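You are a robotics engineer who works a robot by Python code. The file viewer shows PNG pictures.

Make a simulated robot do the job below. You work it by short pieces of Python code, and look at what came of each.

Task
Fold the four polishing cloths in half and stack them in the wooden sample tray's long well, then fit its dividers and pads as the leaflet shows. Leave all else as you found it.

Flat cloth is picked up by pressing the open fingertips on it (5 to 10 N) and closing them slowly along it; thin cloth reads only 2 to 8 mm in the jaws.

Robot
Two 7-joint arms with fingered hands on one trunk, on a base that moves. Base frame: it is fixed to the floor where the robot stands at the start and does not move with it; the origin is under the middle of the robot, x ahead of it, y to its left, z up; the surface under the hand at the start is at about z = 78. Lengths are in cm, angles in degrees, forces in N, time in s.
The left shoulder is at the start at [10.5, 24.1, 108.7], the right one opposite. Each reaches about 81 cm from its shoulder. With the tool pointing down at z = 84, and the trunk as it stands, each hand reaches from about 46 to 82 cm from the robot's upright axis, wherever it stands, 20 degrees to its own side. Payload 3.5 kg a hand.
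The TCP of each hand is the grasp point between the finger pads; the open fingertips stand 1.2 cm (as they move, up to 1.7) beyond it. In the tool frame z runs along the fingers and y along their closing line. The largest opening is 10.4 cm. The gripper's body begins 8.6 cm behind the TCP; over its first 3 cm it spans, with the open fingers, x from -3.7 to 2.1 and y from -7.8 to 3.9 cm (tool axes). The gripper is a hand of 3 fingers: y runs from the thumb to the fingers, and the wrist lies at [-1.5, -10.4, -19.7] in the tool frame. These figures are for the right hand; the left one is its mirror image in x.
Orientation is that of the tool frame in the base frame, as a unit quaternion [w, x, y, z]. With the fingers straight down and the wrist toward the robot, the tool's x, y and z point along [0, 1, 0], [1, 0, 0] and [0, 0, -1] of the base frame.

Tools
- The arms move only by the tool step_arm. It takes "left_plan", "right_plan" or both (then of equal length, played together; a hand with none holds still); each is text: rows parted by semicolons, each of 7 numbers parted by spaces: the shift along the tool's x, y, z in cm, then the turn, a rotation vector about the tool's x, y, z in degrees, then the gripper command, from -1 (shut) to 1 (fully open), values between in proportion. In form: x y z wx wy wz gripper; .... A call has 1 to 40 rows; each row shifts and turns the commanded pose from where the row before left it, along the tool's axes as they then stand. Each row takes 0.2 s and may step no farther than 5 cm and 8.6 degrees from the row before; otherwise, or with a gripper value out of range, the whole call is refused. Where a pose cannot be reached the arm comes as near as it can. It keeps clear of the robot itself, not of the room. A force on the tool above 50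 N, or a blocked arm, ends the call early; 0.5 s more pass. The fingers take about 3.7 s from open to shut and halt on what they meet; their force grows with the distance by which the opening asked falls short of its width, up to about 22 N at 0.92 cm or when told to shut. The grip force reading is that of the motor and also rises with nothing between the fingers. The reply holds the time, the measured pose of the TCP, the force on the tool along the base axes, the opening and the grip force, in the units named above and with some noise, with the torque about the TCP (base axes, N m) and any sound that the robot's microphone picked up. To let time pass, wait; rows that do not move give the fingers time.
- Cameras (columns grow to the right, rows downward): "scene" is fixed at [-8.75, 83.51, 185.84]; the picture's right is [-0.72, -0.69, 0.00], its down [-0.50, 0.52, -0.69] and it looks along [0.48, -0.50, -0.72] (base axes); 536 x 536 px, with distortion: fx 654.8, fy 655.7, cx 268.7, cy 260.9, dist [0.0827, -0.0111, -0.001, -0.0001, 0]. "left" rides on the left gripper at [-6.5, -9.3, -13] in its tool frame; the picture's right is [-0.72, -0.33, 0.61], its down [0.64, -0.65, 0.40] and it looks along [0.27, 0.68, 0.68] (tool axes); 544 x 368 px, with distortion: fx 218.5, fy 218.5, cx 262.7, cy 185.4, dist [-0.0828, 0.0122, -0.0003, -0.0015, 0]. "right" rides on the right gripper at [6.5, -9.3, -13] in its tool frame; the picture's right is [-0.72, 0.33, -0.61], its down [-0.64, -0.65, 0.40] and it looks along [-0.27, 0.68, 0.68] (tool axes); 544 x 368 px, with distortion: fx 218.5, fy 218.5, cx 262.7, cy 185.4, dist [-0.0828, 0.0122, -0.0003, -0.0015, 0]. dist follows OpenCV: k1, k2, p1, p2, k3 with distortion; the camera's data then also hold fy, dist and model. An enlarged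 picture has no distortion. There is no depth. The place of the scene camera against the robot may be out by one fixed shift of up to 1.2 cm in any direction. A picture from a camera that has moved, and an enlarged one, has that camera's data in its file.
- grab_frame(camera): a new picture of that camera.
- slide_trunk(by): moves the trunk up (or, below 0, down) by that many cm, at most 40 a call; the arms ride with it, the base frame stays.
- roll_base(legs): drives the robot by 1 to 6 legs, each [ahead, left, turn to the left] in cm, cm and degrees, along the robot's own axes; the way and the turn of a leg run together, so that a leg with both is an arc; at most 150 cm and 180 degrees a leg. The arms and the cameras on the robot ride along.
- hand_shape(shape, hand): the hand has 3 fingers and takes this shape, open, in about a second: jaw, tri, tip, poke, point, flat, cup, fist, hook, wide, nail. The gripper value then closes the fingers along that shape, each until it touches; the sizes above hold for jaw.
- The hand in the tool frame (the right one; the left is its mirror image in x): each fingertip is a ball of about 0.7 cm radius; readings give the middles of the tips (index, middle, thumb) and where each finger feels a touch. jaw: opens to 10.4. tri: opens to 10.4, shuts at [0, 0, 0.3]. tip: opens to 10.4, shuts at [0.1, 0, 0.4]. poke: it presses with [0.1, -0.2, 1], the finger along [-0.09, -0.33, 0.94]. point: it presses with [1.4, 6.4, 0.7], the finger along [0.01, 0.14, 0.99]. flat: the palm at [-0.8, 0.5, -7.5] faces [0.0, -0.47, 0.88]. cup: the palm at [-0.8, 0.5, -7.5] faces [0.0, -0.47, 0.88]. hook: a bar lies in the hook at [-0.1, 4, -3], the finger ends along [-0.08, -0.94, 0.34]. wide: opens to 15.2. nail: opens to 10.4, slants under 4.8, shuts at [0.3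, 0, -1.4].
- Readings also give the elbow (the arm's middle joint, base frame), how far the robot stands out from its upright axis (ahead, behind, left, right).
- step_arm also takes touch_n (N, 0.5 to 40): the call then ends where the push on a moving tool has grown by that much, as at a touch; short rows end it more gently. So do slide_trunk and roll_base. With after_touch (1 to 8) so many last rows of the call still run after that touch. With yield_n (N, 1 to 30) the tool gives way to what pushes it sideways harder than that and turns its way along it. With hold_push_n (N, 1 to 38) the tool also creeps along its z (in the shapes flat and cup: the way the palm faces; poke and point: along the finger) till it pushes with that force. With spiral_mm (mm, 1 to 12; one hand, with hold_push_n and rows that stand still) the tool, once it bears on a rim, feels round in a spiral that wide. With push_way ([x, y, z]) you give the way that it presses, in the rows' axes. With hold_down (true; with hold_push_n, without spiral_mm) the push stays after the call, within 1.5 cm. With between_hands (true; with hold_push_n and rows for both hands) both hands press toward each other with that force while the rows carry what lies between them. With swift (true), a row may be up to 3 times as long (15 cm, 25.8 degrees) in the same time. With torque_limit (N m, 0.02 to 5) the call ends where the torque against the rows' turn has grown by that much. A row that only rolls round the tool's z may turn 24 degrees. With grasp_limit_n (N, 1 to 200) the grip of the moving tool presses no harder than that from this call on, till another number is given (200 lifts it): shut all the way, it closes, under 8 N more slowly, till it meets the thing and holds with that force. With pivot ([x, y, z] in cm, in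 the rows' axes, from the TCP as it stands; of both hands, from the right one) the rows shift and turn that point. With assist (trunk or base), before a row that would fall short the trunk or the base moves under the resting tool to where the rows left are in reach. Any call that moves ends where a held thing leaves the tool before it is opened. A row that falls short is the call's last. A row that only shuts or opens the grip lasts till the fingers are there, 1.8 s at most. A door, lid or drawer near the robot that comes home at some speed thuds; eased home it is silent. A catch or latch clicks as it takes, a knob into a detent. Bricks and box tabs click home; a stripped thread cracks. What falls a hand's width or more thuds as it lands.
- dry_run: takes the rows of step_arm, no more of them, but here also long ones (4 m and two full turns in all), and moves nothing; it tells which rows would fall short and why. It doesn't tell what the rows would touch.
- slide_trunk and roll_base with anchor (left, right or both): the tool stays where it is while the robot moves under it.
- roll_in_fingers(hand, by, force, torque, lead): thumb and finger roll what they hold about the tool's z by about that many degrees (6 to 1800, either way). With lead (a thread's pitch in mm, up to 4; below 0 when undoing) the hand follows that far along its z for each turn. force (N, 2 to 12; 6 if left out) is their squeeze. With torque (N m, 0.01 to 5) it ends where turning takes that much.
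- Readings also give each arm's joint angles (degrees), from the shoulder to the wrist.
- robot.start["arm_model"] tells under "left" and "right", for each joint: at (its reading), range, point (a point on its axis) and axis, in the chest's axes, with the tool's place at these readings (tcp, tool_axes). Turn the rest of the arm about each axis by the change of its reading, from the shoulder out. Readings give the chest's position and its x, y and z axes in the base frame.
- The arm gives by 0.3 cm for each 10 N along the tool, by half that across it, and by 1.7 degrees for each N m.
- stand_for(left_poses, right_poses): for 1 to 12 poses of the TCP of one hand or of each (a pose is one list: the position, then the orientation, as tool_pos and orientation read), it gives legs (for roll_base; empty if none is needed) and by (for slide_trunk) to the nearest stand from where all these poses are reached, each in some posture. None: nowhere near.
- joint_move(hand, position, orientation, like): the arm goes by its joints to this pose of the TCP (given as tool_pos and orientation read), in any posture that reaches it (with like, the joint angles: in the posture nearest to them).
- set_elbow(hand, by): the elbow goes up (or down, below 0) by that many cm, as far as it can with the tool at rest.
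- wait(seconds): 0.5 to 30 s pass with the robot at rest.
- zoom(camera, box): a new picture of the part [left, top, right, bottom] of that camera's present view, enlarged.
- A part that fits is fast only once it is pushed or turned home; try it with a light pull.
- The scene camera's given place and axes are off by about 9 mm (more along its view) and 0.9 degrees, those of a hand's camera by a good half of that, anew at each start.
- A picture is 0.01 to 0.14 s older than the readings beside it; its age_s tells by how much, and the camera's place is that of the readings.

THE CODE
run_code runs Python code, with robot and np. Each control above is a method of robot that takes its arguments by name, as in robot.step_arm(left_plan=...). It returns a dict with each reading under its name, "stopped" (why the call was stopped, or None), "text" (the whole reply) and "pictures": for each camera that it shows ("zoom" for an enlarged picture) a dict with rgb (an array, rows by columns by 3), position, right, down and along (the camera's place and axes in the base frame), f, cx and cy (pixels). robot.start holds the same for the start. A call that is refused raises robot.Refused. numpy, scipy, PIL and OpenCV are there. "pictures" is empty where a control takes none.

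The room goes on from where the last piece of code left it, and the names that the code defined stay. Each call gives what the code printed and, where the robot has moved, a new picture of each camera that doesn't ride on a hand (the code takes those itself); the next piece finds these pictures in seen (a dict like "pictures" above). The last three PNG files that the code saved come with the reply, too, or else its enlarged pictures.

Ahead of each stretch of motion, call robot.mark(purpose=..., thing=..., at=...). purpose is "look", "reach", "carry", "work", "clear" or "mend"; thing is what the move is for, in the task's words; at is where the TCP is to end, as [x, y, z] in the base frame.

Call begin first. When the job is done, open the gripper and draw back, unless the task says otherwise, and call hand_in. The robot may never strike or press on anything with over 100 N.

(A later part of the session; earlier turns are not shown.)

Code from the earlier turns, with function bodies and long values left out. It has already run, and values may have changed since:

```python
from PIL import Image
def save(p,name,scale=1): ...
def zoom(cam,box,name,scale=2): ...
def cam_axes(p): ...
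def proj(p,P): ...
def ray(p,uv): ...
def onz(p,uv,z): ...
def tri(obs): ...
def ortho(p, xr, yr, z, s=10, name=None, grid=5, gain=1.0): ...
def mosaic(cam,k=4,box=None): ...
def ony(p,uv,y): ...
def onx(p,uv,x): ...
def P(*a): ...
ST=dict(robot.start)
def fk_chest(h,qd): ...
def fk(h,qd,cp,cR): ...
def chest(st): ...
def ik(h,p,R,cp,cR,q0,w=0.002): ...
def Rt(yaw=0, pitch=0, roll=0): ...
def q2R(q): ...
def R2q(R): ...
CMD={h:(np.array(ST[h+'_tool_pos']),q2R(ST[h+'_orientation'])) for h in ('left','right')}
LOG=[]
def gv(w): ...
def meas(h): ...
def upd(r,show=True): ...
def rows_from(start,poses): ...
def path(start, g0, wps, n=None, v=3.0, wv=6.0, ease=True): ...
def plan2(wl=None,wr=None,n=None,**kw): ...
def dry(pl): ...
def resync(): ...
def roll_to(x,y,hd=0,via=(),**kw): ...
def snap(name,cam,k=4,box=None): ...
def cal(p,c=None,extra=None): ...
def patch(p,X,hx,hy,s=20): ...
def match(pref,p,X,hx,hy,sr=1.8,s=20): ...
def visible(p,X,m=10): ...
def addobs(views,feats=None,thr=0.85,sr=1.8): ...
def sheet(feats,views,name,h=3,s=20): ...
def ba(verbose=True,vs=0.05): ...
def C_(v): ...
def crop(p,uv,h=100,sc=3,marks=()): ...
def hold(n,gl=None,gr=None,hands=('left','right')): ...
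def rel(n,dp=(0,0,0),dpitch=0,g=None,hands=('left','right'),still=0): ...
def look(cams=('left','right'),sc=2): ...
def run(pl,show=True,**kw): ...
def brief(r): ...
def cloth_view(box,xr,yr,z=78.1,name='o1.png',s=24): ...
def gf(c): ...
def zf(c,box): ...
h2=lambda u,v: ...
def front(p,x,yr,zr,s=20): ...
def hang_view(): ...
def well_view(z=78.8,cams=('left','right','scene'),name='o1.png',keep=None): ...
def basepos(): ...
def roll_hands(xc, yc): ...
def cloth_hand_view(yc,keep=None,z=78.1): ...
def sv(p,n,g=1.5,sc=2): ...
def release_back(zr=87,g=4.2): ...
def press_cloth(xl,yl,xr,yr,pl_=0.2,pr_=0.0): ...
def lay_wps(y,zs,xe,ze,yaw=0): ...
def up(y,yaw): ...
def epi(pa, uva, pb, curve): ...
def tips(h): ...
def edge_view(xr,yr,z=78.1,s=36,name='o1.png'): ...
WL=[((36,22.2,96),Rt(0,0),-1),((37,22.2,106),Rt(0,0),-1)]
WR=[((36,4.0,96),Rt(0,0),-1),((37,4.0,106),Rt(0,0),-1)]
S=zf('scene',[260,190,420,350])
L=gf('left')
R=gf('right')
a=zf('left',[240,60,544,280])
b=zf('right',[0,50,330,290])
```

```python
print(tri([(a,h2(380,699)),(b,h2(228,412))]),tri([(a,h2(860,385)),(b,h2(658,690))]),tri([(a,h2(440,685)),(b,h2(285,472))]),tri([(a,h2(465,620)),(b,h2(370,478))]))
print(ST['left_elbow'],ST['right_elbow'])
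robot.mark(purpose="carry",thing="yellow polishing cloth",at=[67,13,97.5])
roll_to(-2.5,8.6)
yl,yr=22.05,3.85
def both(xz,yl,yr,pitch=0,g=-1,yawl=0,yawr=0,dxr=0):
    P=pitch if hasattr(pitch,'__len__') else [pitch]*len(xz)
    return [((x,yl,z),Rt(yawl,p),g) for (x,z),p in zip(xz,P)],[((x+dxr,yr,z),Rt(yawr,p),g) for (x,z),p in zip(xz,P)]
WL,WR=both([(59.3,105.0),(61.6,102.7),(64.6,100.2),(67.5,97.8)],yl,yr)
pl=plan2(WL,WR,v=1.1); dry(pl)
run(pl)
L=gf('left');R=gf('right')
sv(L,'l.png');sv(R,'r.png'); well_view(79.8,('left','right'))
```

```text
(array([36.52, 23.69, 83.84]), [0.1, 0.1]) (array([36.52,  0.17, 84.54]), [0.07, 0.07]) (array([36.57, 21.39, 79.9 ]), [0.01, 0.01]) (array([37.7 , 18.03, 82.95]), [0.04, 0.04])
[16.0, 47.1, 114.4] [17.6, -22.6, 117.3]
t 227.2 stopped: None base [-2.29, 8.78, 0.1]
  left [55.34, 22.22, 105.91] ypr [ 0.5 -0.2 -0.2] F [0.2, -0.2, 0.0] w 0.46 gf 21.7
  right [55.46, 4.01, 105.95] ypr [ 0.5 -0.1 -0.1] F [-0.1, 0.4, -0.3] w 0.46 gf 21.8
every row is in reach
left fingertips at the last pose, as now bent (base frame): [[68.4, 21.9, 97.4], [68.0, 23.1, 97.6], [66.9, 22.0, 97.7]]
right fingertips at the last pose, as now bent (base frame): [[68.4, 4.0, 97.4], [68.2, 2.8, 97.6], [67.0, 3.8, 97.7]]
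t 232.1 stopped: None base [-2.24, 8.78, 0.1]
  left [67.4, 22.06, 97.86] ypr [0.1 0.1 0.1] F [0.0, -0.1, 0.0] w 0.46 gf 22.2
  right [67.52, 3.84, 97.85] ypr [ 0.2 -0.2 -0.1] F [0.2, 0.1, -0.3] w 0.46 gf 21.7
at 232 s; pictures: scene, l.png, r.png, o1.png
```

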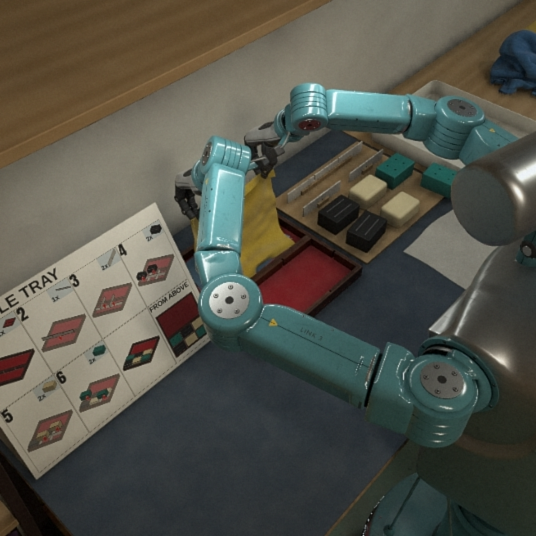

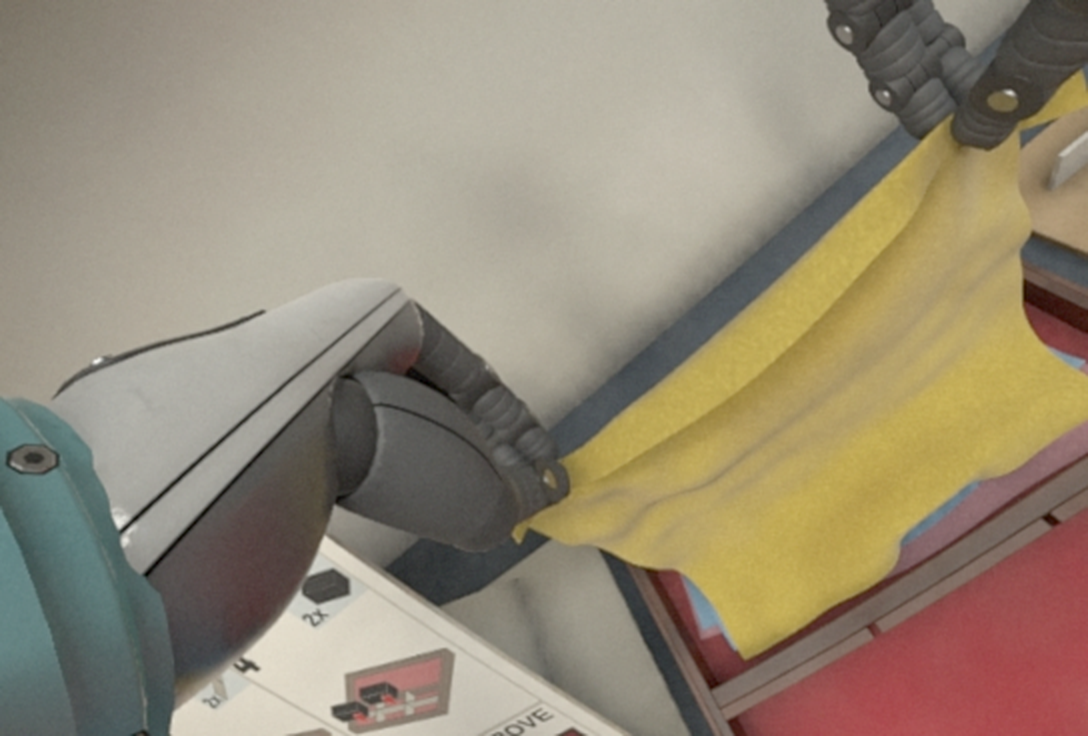

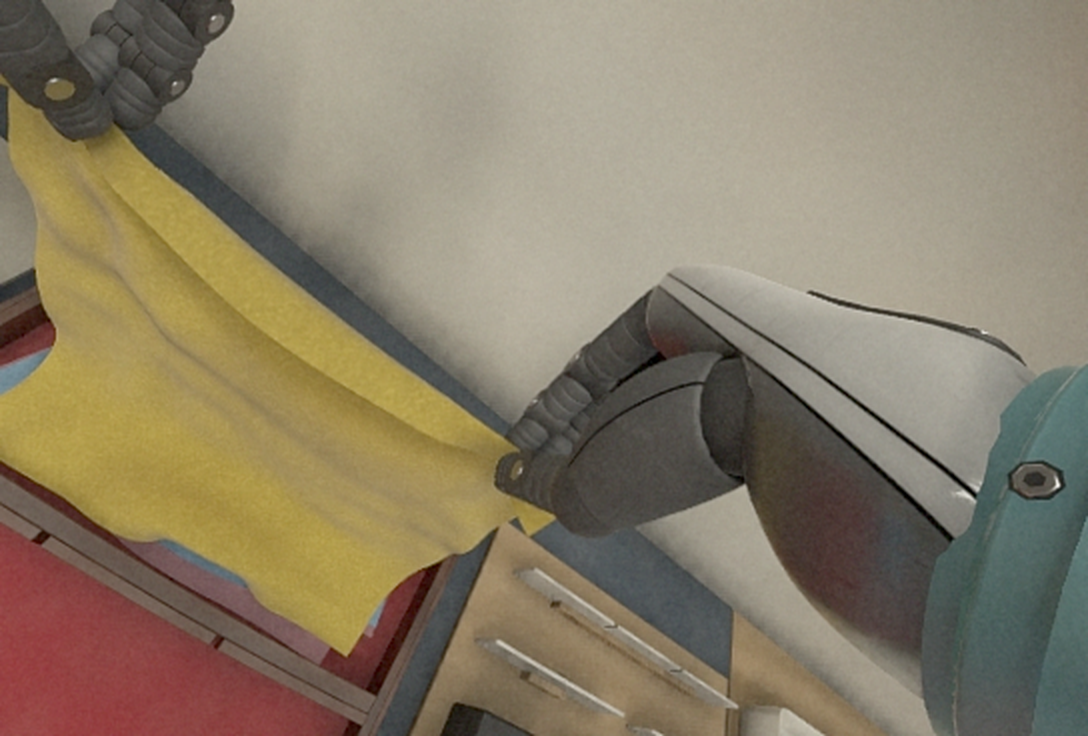

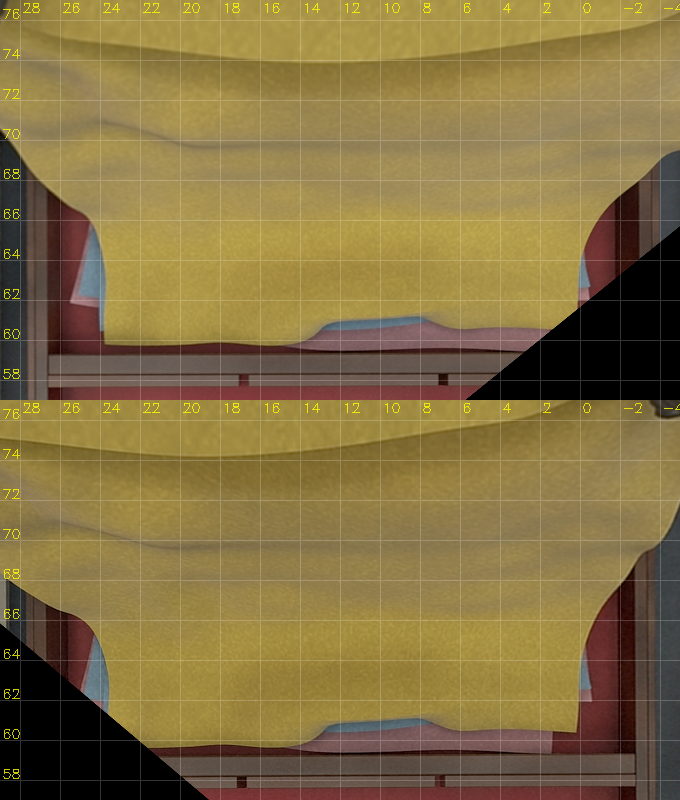

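```python
WL,WR=both([(70,97.5),(72.4,97.0)],yl,yr,dxr=0.2)
run(plan2(WL,WR,v=0.9))
well_view(79.8,('left','right'))
S=zf('scene',[220,190,330,300]); sv(S,'z.png',1.4,2)
```

```text
t 234.3 stopped: None base [-2.24, 8.78, 0.1]
  left [72.28, 22.07, 97.05] ypr [ 0.  -0.   0.2] F [-0.2, -0.2, 0.2] w 0.46 gf 21.5
  right [72.55, 3.84, 97.01] ypr [ 0.2 -0.2 -0.1] F [-0.6, 0.3, 0.2] w 0.46 gf 22.4
at 234 s; pictures: scene, o1.png, z.png
```

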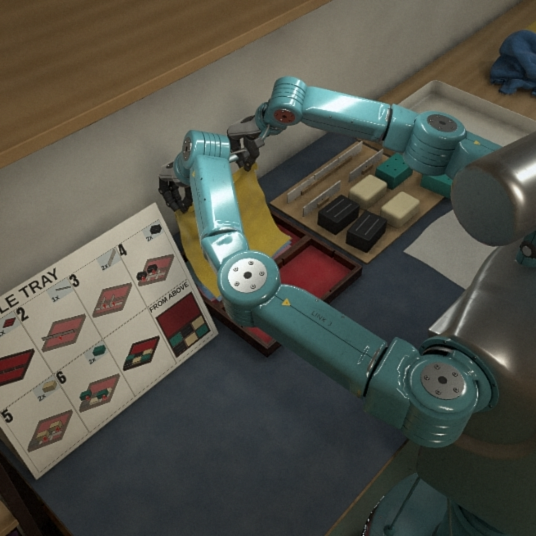

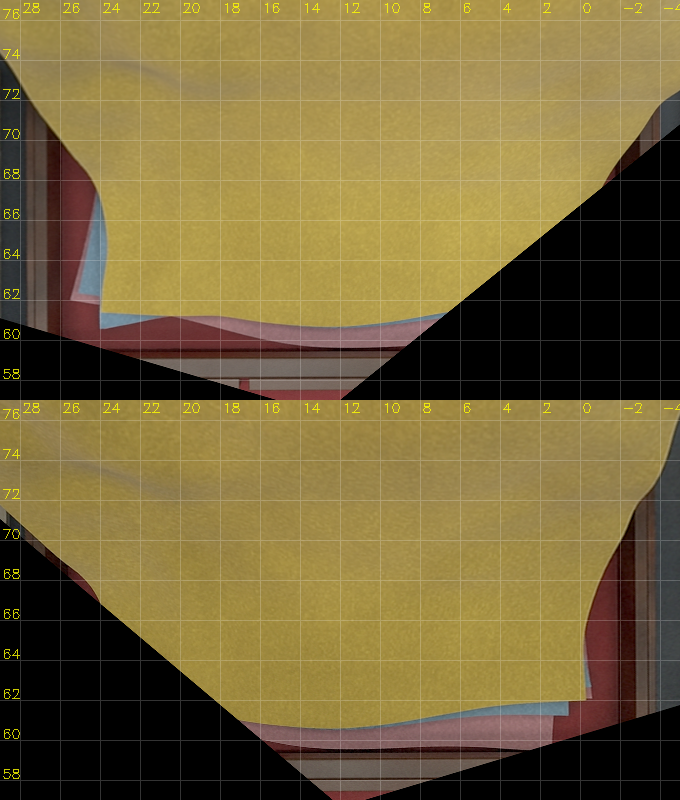

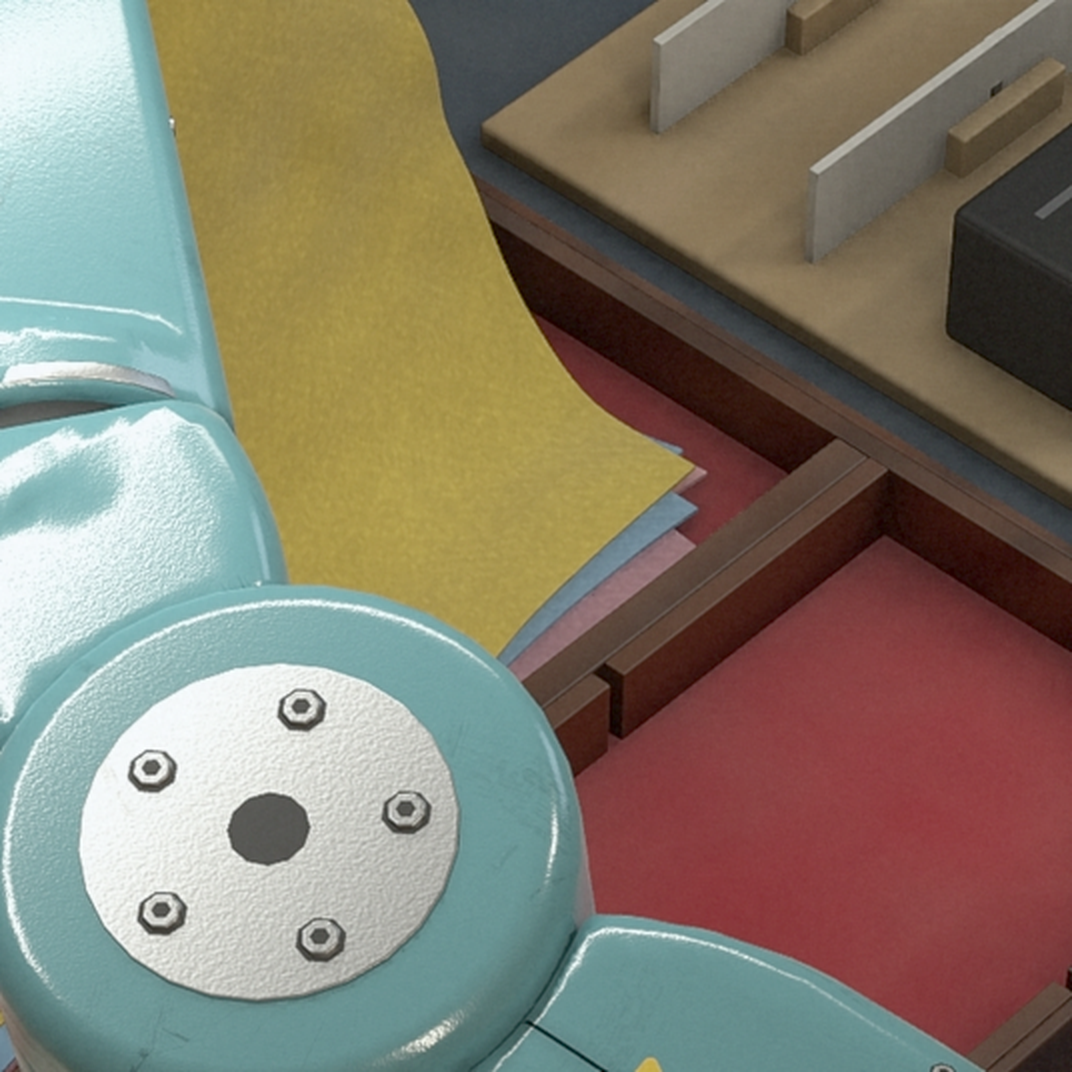

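```python
robot.mark(purpose="work",thing="fold the yellow polishing cloth in half in the long well",at=[63.5,12,82.8])
xz=[(72.5,93.6),(70.8,90.6),(67.6,87.8),(64.8,85.1),(63.3,82.9)]
ys=[0.15,0.4,0.7,0.9,1.0]; P=[0,1,3,4,4]
WL=[((x,yl-d,z),Rt(0,p),-1) for (x,z),d,p in zip(xz,ys,P)]
WR=[((x+0.55*d+0.05,yr-d,z),Rt(0,p),-1) for (x,z),d,p in zip(xz,ys,P)]
run(plan2(WL,WR,v=1.2))
L=gf('left');R=gf('right')
sv(L,'l.png');sv(R,'r.png'); well_view(80.0,('left','right'))
```

```text
t 238.6 stopped: None base [-2.24, 8.78, 0.1]
  left [63.32, 20.99, 82.87] ypr [ 0.   3.8 -0.2] F [0.0, -0.3, 0.5] w 0.46 gf 22.0
  right [63.9, 2.86, 82.95] ypr [ 0.1  3.7 -0. ] F [-0.2, 0.3, 0.5] w 0.46 gf 21.8
at 239 s; pictures: scene, l.png, r.png, o1.png
```

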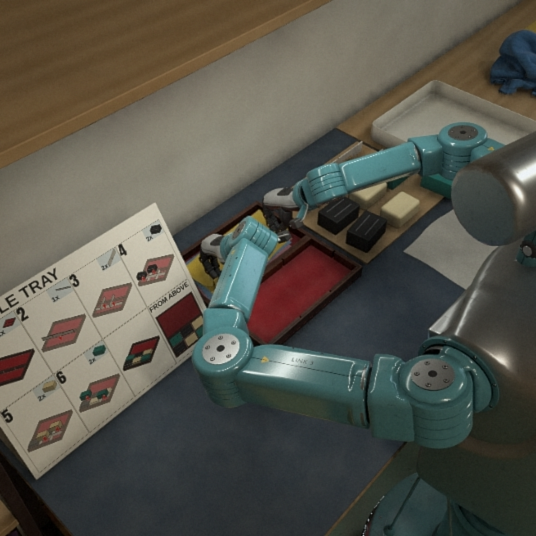

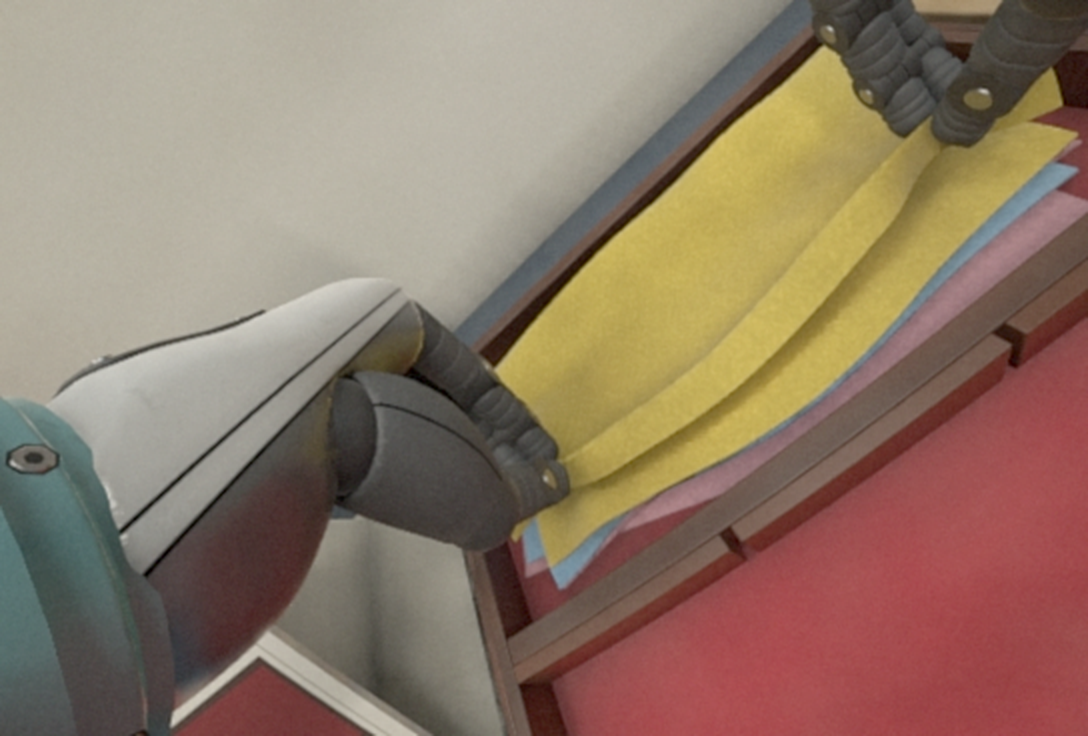

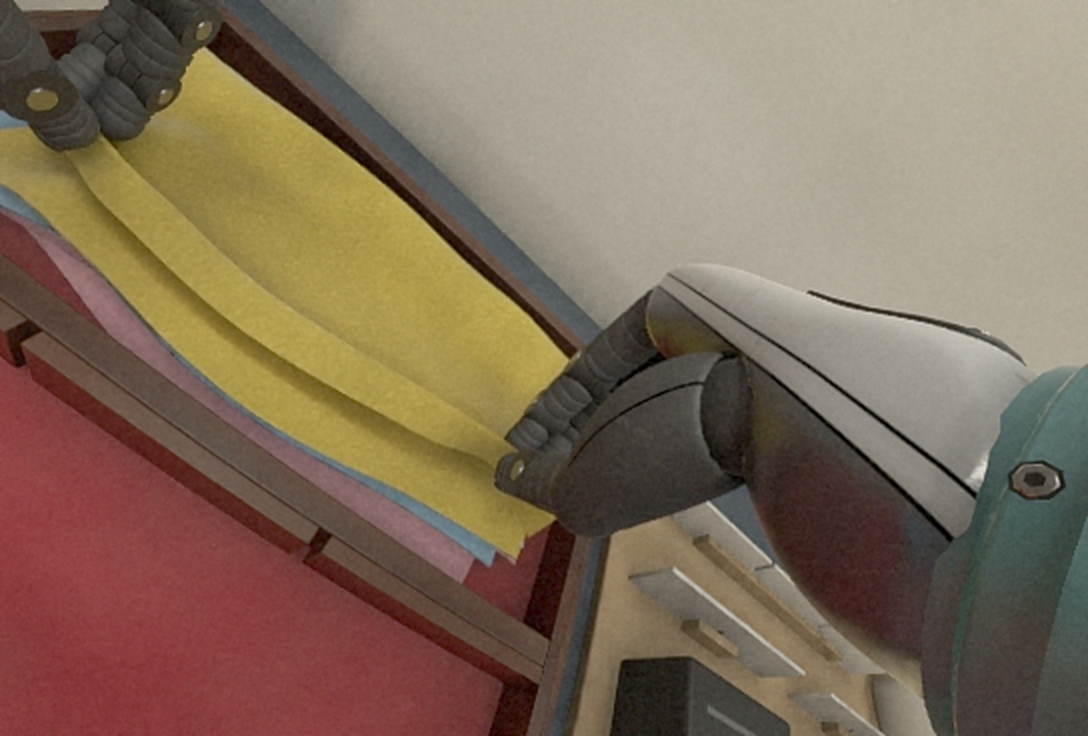

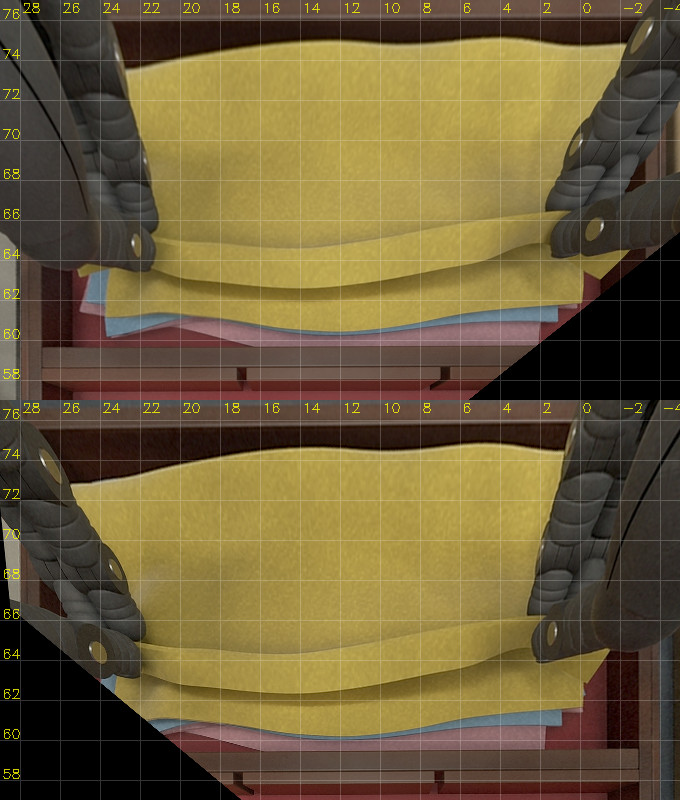

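```python
W={}
for h,dx in(('left',-0.5),('right',-0.7)):
    p,Rm=CMD[h]; q=p+[dx,0,-0.35]
    W[h]=[(p+np.array([dx,0,-0.35])*u,Rm,-1) for u in(0.5,1,1)]+[(q,Rm,gv(1.0))]*2+[(q+[0,0,0.2],Rm,gv(2.0))]*2+[(q+[0,0,1.8],Rm,gv(2.2))]
    yy={'left':8.8+9.2,'right':8.8-9.2}[h]
    W[h]+=path((W[h][-1][0],Rm),gv(2.2),[(q+[-2,0,5.5],Rm,gv(2.2)),(np.array([50,q[1],91.]),Rt(),gv(2.2))],n=10)
robot.mark(purpose="clear",thing="yellow polishing cloth",at=[50,12,91])
run(W)
L=gf('left');R=gf('right')
sv(L,'l.png');sv(R,'r.png'); well_view(80.2,('left','right'))
```

```text
t 243.3 stopped: None base [-2.24, 8.78, 0.1]
  left [50.02, 21.03, 91.0] ypr [ 0.  -0.  -0.2] F [0.2, -0.4, 0.5] w 2.15 gf 0.1
  right [49.95, 2.76, 90.98] ypr [ 0.  -0.  -0.2] F [0.2, 0.4, 0.2] w 2.15 gf 0.0
at 243 s; pictures: scene, l.png, r.png, o1.png
```

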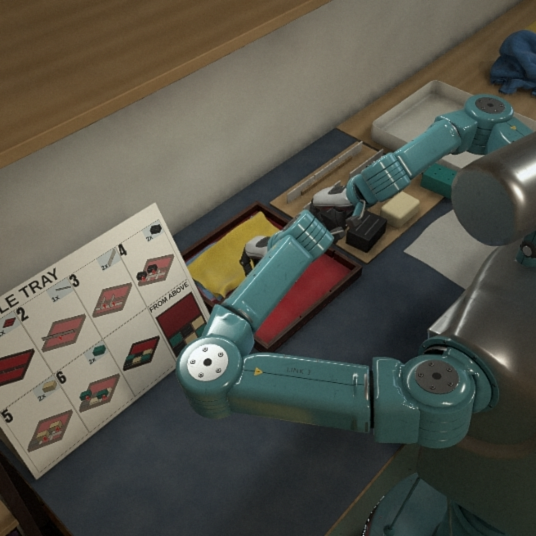

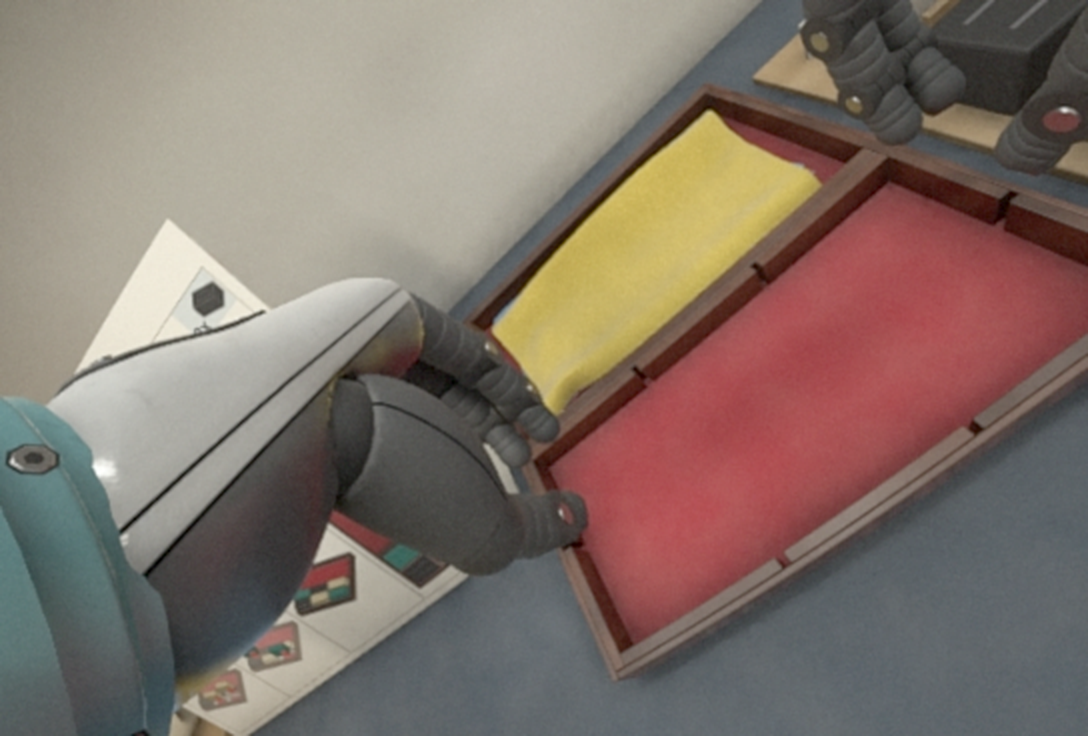

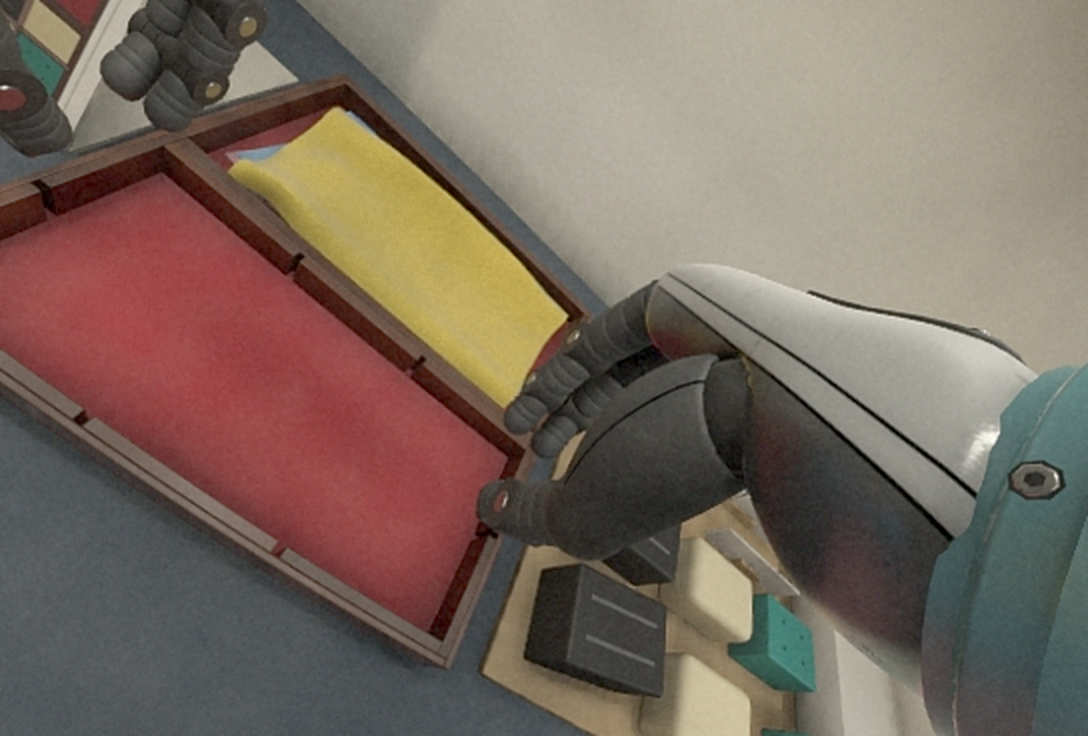

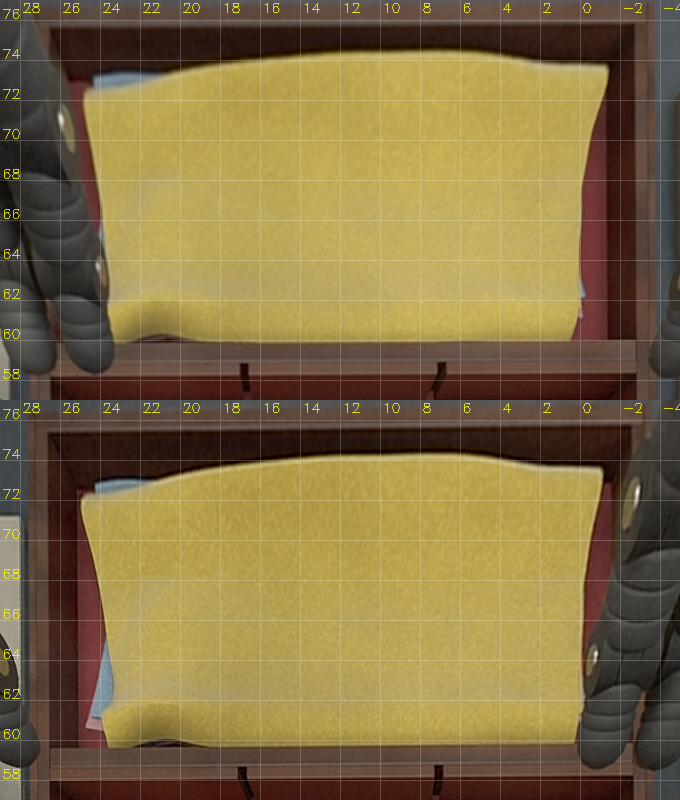

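```python
robot.mark(purpose="reach",thing="grey polishing cloth",at=[18.3,-27.9,82])
roll_to(-25.5,-30.8)
well_view(80.2,('scene',),name='o2.png')
cloth_hand_view(-27.9)
```

```text
t 250.6 stopped: stopped in leg 1: the robot was blocked (the scanner: something stands in the base's way); the commanded pose is now the measured one base [-23.83, -27.79, 0.2]
  left [28.68, -15.44, 91.02] ypr [ 0.  -0.  -0.2] F [0.1, -0.2, 0.2] w 2.15 gf 0.0
  right [28.69, -33.67, 91.02] ypr [ 0.1 -0.  -0.2] F [-0.1, 0.2, -0.1] w 2.15 gf 0.0
   stops so far : 1
   stopped in leg 1 : the robot was blocked (the scanner: something stands in the base's way); the commanded pose is now the measured one
at 251 s; pictures: scene, o2.png, o1.png
```

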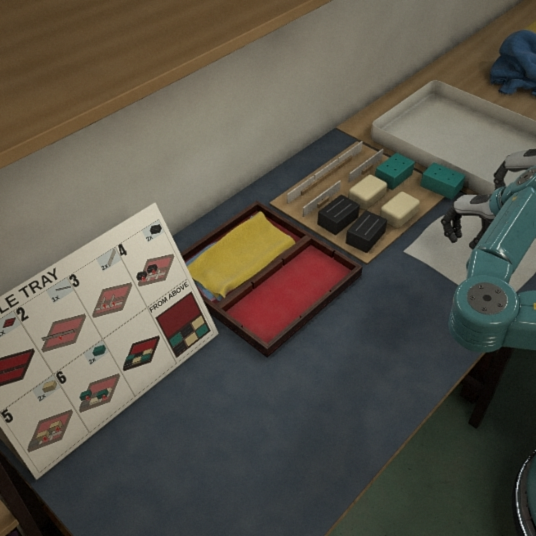

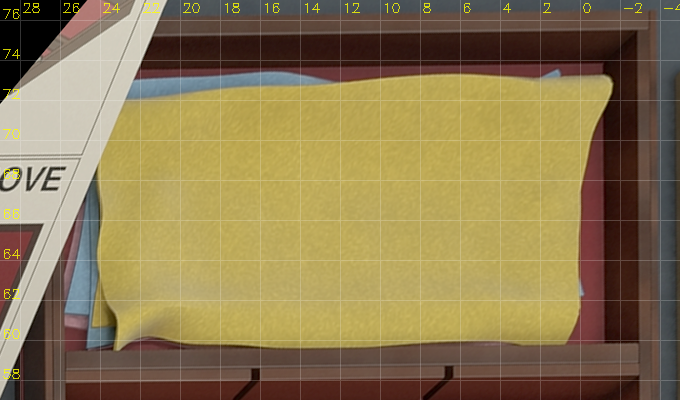

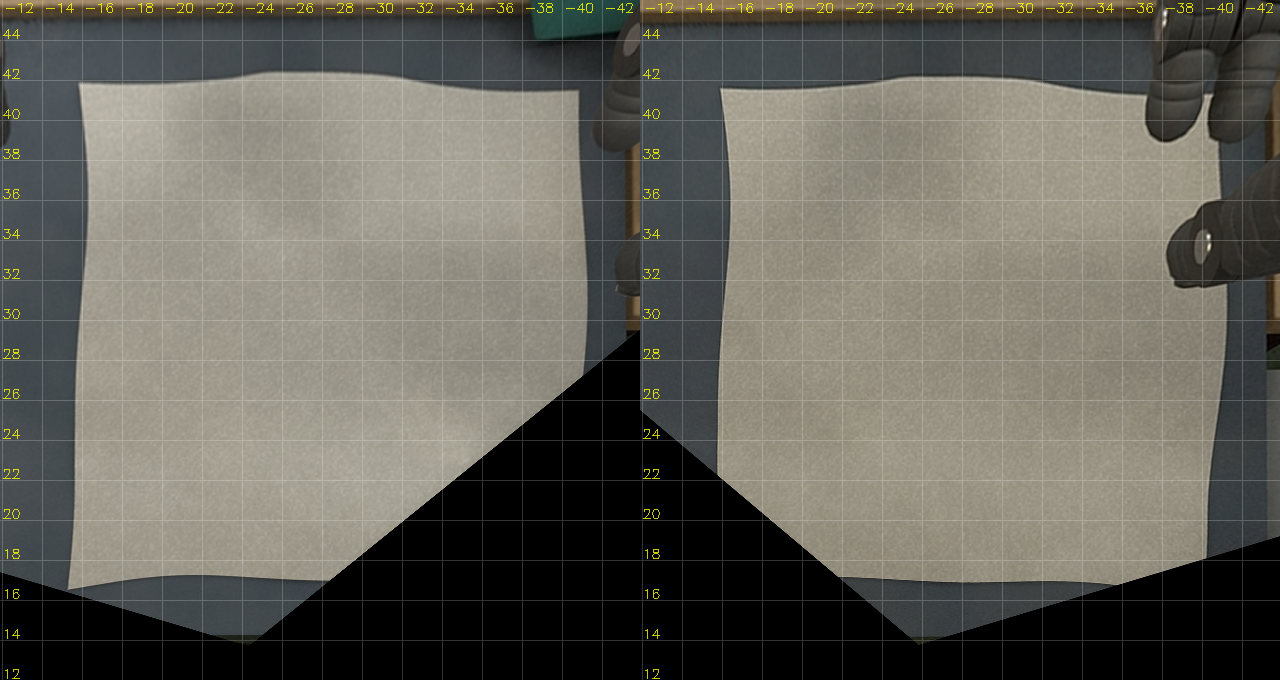

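```python
print(LOG[-1]['text'])
g=gv(2.1)
pl=plan2([((19.1,-18.3,81.8),Rt(0,2),g),((19.1,-18.3,79.3),Rt(0,2),g)],[((18.8,-37.2,81.8),Rt(0,2),g),((18.8,-37.2,79.3),Rt(0,2),g)],n=9)
dry(pl)
L=gf('left');R=gf('right')
sv(L,'l.png',1.8);sv(R,'r.png',1.8)
```

```text
t: 250.6
left_tool_pos: [28.68, -15.44, 91.02]
left_orientation: [0.001, 0.707, 0.707, -0.001]
left_ft_force: [0.1, -0.2, 0.2]
left_ft_torque: [0.05, 0.05, 0.02]
left_grip_width: 2.15
left_finger_force: 0.0
left_shape: jaw
left_fingertips: [[-0.58, 1.75, 0.41], [1.11, 1.82, 0.37], [0.0, -1.89, 0.27]]
left_joint angles: [96.4, 38.4, -77.9, 121.8, 52.5, -93.0, 78.5]
left_elbow: [11.8, 13.0, 106.2]
right_tool_pos: [28.69, -33.67, 91.02]
right_orientation: [0.001, 0.707, 0.708, -0.001]
right_ft_force: [-0.1, 0.2, -0.1]
right_ft_torque: [-0.02, -0.01, -0.02]
right_grip_width: 2.15
right_finger_force: 0.0
right_shape: jaw
right_fingertips: [[0.54, 1.85, 0.38], [-1.18, 1.73, 0.45], [-0.02, -1.87, 0.31]]
right_joint angles: [104.7, 27.3, -87.3, 116.2, 55.2, -91.5, 87.8]
right_elbow: [15.0, -62.9, 109.5]
trunk travel left (down, up): [-18.7, 56.7]
robot x, y, heading: [-23.83, -27.79, 0.2]
stands out: [58.0, 24.0, 47.0, 41.0]
chest position: [-15.2, -27.71, 109.3]
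chest axes: [[0.9719, 0.0041, -0.2355], [-0.0042, 1.0, 0.0], [0.2355, 0.001, 0.9719]]
stops so far: 1
stopped in leg 1: the robot was blocked (the scanner: something stands in the base's way); the commanded pose is now the measured one
every row is in reach
left fingertips at the last pose, as now bent (base frame): [[21.0, -18.9, 78.9], [21.0, -17.2, 78.9], [17.3, -18.3, 78.9]]
right fingertips at the last pose, as now bent (base frame): [[20.6, -36.6, 79.0], [20.6, -38.3, 79.0], [16.9, -37.2, 78.9]]
at 251 s; pictures: scene, l.png, r.png
```

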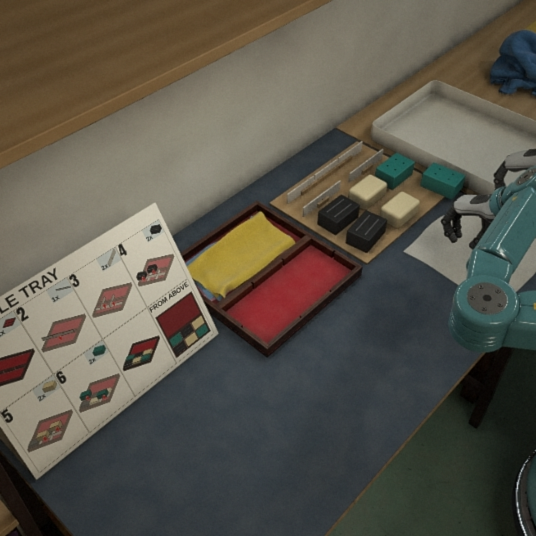

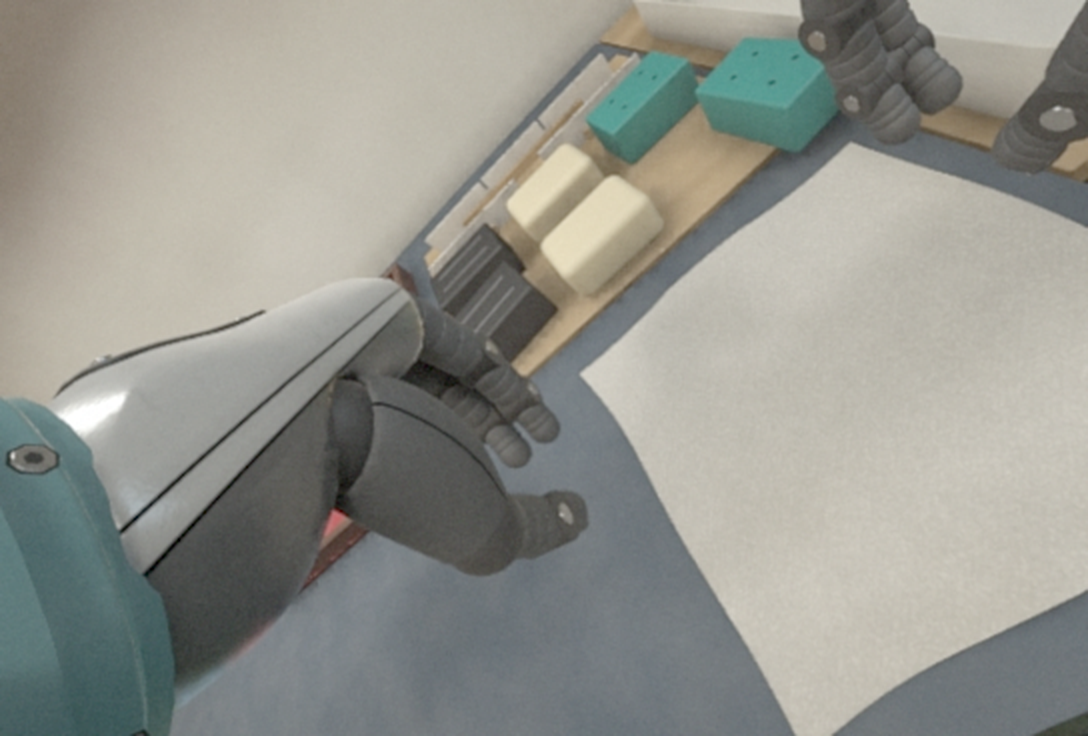

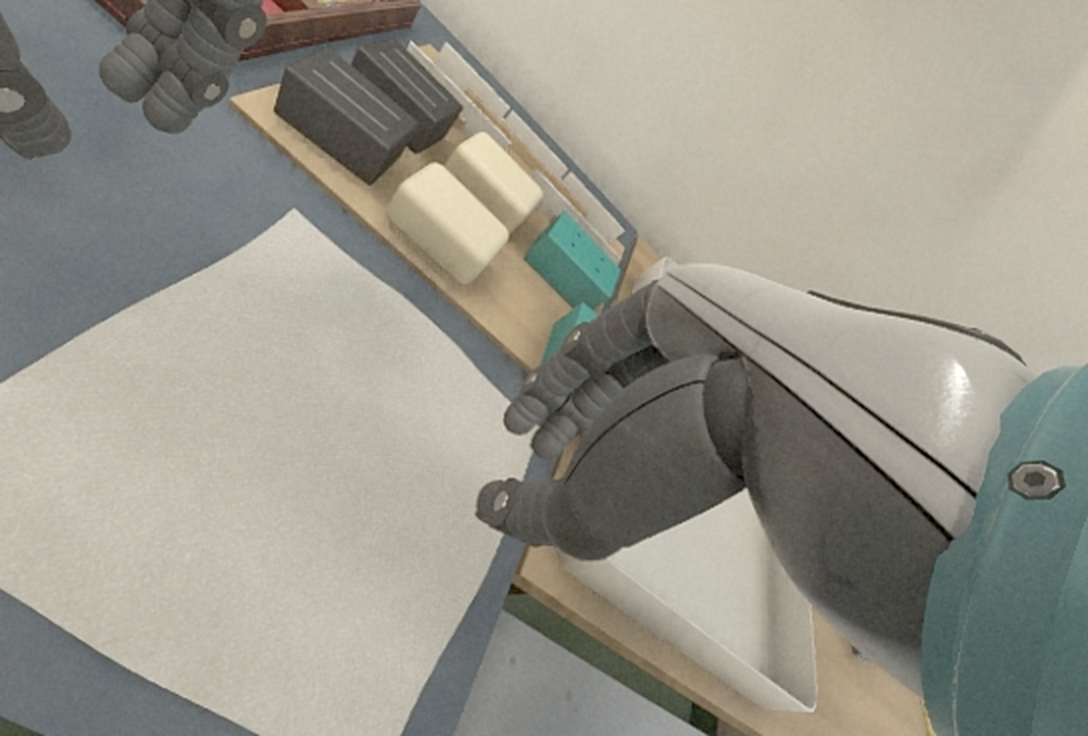

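```python
R_prev=R
g=gv(2.15)
pl=plan2([((21,-17.6,85.5),Rt(0,1),g),((19.1,-18.1,81.8),Rt(0,2),g)],[((21,-36.6,85.5),Rt(0,1),g),((18.8,-37.5,81.8),Rt(0,2),g)],n=9)
run(pl)
edge_view((13,24),(-43,-13),s=35)
print([np.round(t,2) for h in('left','right') for t in tips(h)])
R=gf('right'); sv(R,'r.png',1.8)
```

```text
t 252.7 stopped: None base [-23.83, -27.79, 0.2]
  left [19.05, -18.12, 81.79] ypr [ 0.2  2.3 -0. ] F [0.2, -0.2, 0.7] w 2.15 gf 0.0
  right [18.77, -37.52, 81.81] ypr [0.2 1.9 0.1] F [0.0, 0.1, 0.1] w 2.15 gf 0.1
   stops so far : 1
[array([ 20.82, -18.7 ,  81.45]), array([ 20.88, -17.  ,  81.49]), array([ 17.17, -18.13,  81.45]), array([ 20.63, -36.97,  81.49]), array([ 20.52, -38.69,  81.41]), array([ 16.91, -37.54,  81.44])]
at 253 s; pictures: scene, o1.png, r.png
```

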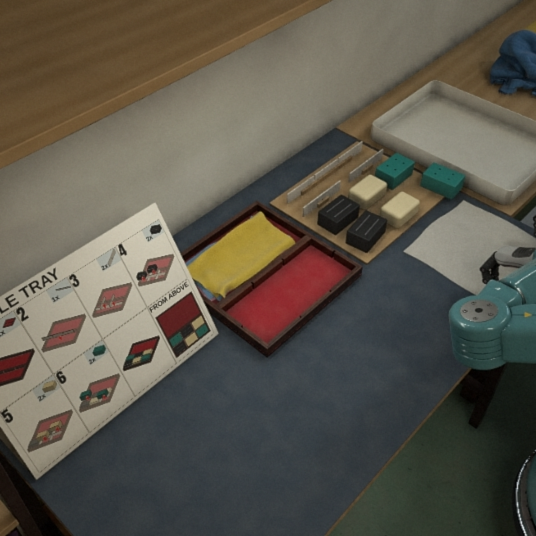

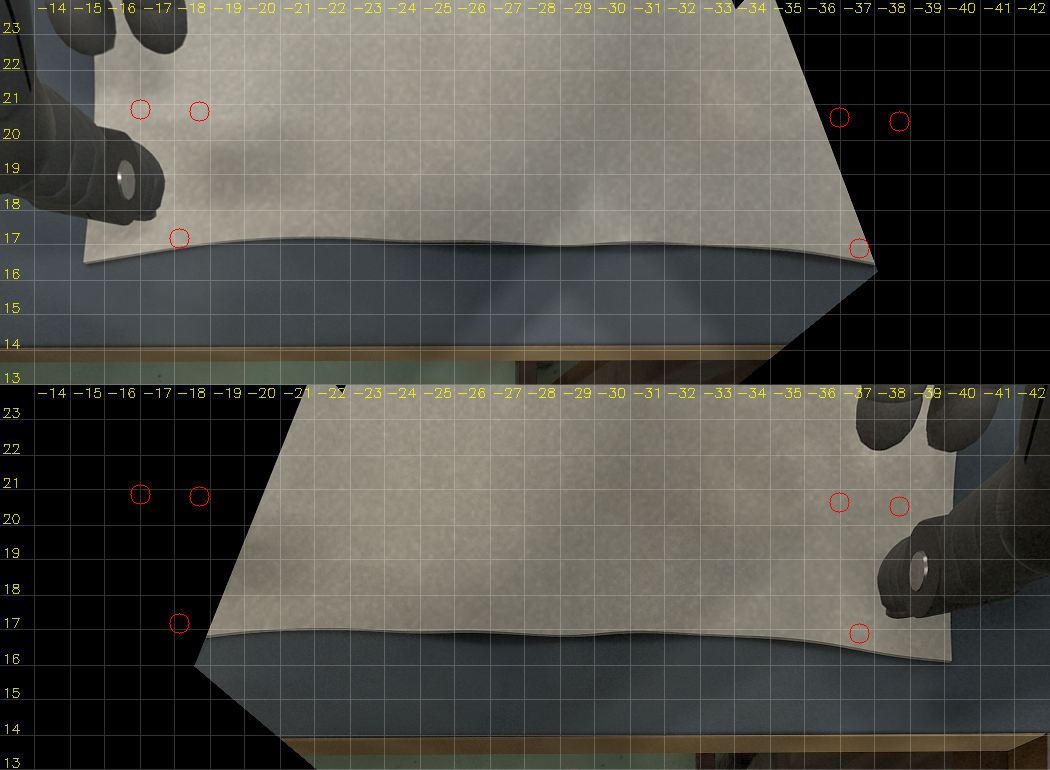

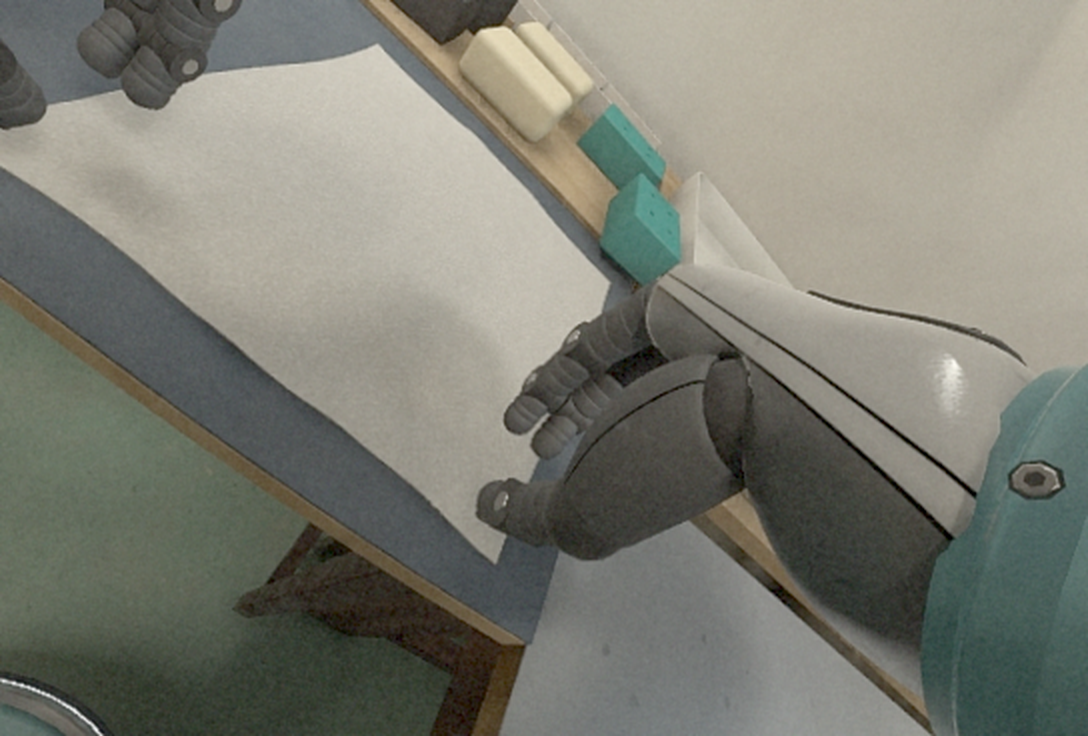

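```python
robot.mark(purpose="reach",thing="pinch the near edge of the grey polishing cloth",at=[19.7,-27.8,79.2])
run(plan2([((19.1,-18.1,79.45),Rt(0,2),g)],[((18.75,-37.5,79.45),Rt(0,2),g)],n=4),False)
r=run(hold(3),False,hold_push_n=8)
for h in('left','right'): print(r[h+'_tool_pos'],r[h+'_ft_force'],r[h+'_ft_torque'],r.get(h+'_touch'))
r=run(rel(7,dp=(0.8,0,0),g=-1,still=3),hold_push_n=8)
a=zf('left',[215,170,351,262]); sv(a,'a.png',1.6,2)
b=zf('right',[190,170,326,262]); sv(b,'b.png',1.6,2)
```

```text
[19.06, -18.13, 79.34] [-1.0, 0.8, 9.2] [0.05, 0.25, -0.01] None
[18.69, -37.47, 79.27] [-0.7, -0.3, 9.8] [-0.07, 0.27, -0.01] [None, None, [0.21, -2.17, 1.23]]
t 257.2 stopped: None base [-23.83, -27.79, 0.2]
  left [19.8, -18.08, 79.12] ypr [0.  2.3 0. ] F [-2.4, -0.4, 7.1] w 0.53 gf 21.8
  right [19.5, -37.32, 79.19] ypr [0.3 2.1 0.3] F [-1.2, 3.0, 9.4] w 0.96 gf 22.6
   left_mean force : [-2.4, -0.03, 7.92]
   right_mean force : [-1.6, 2.59, 8.27]
   stops so far : 1
at 257 s; pictures: scene, a.png, b.png
```

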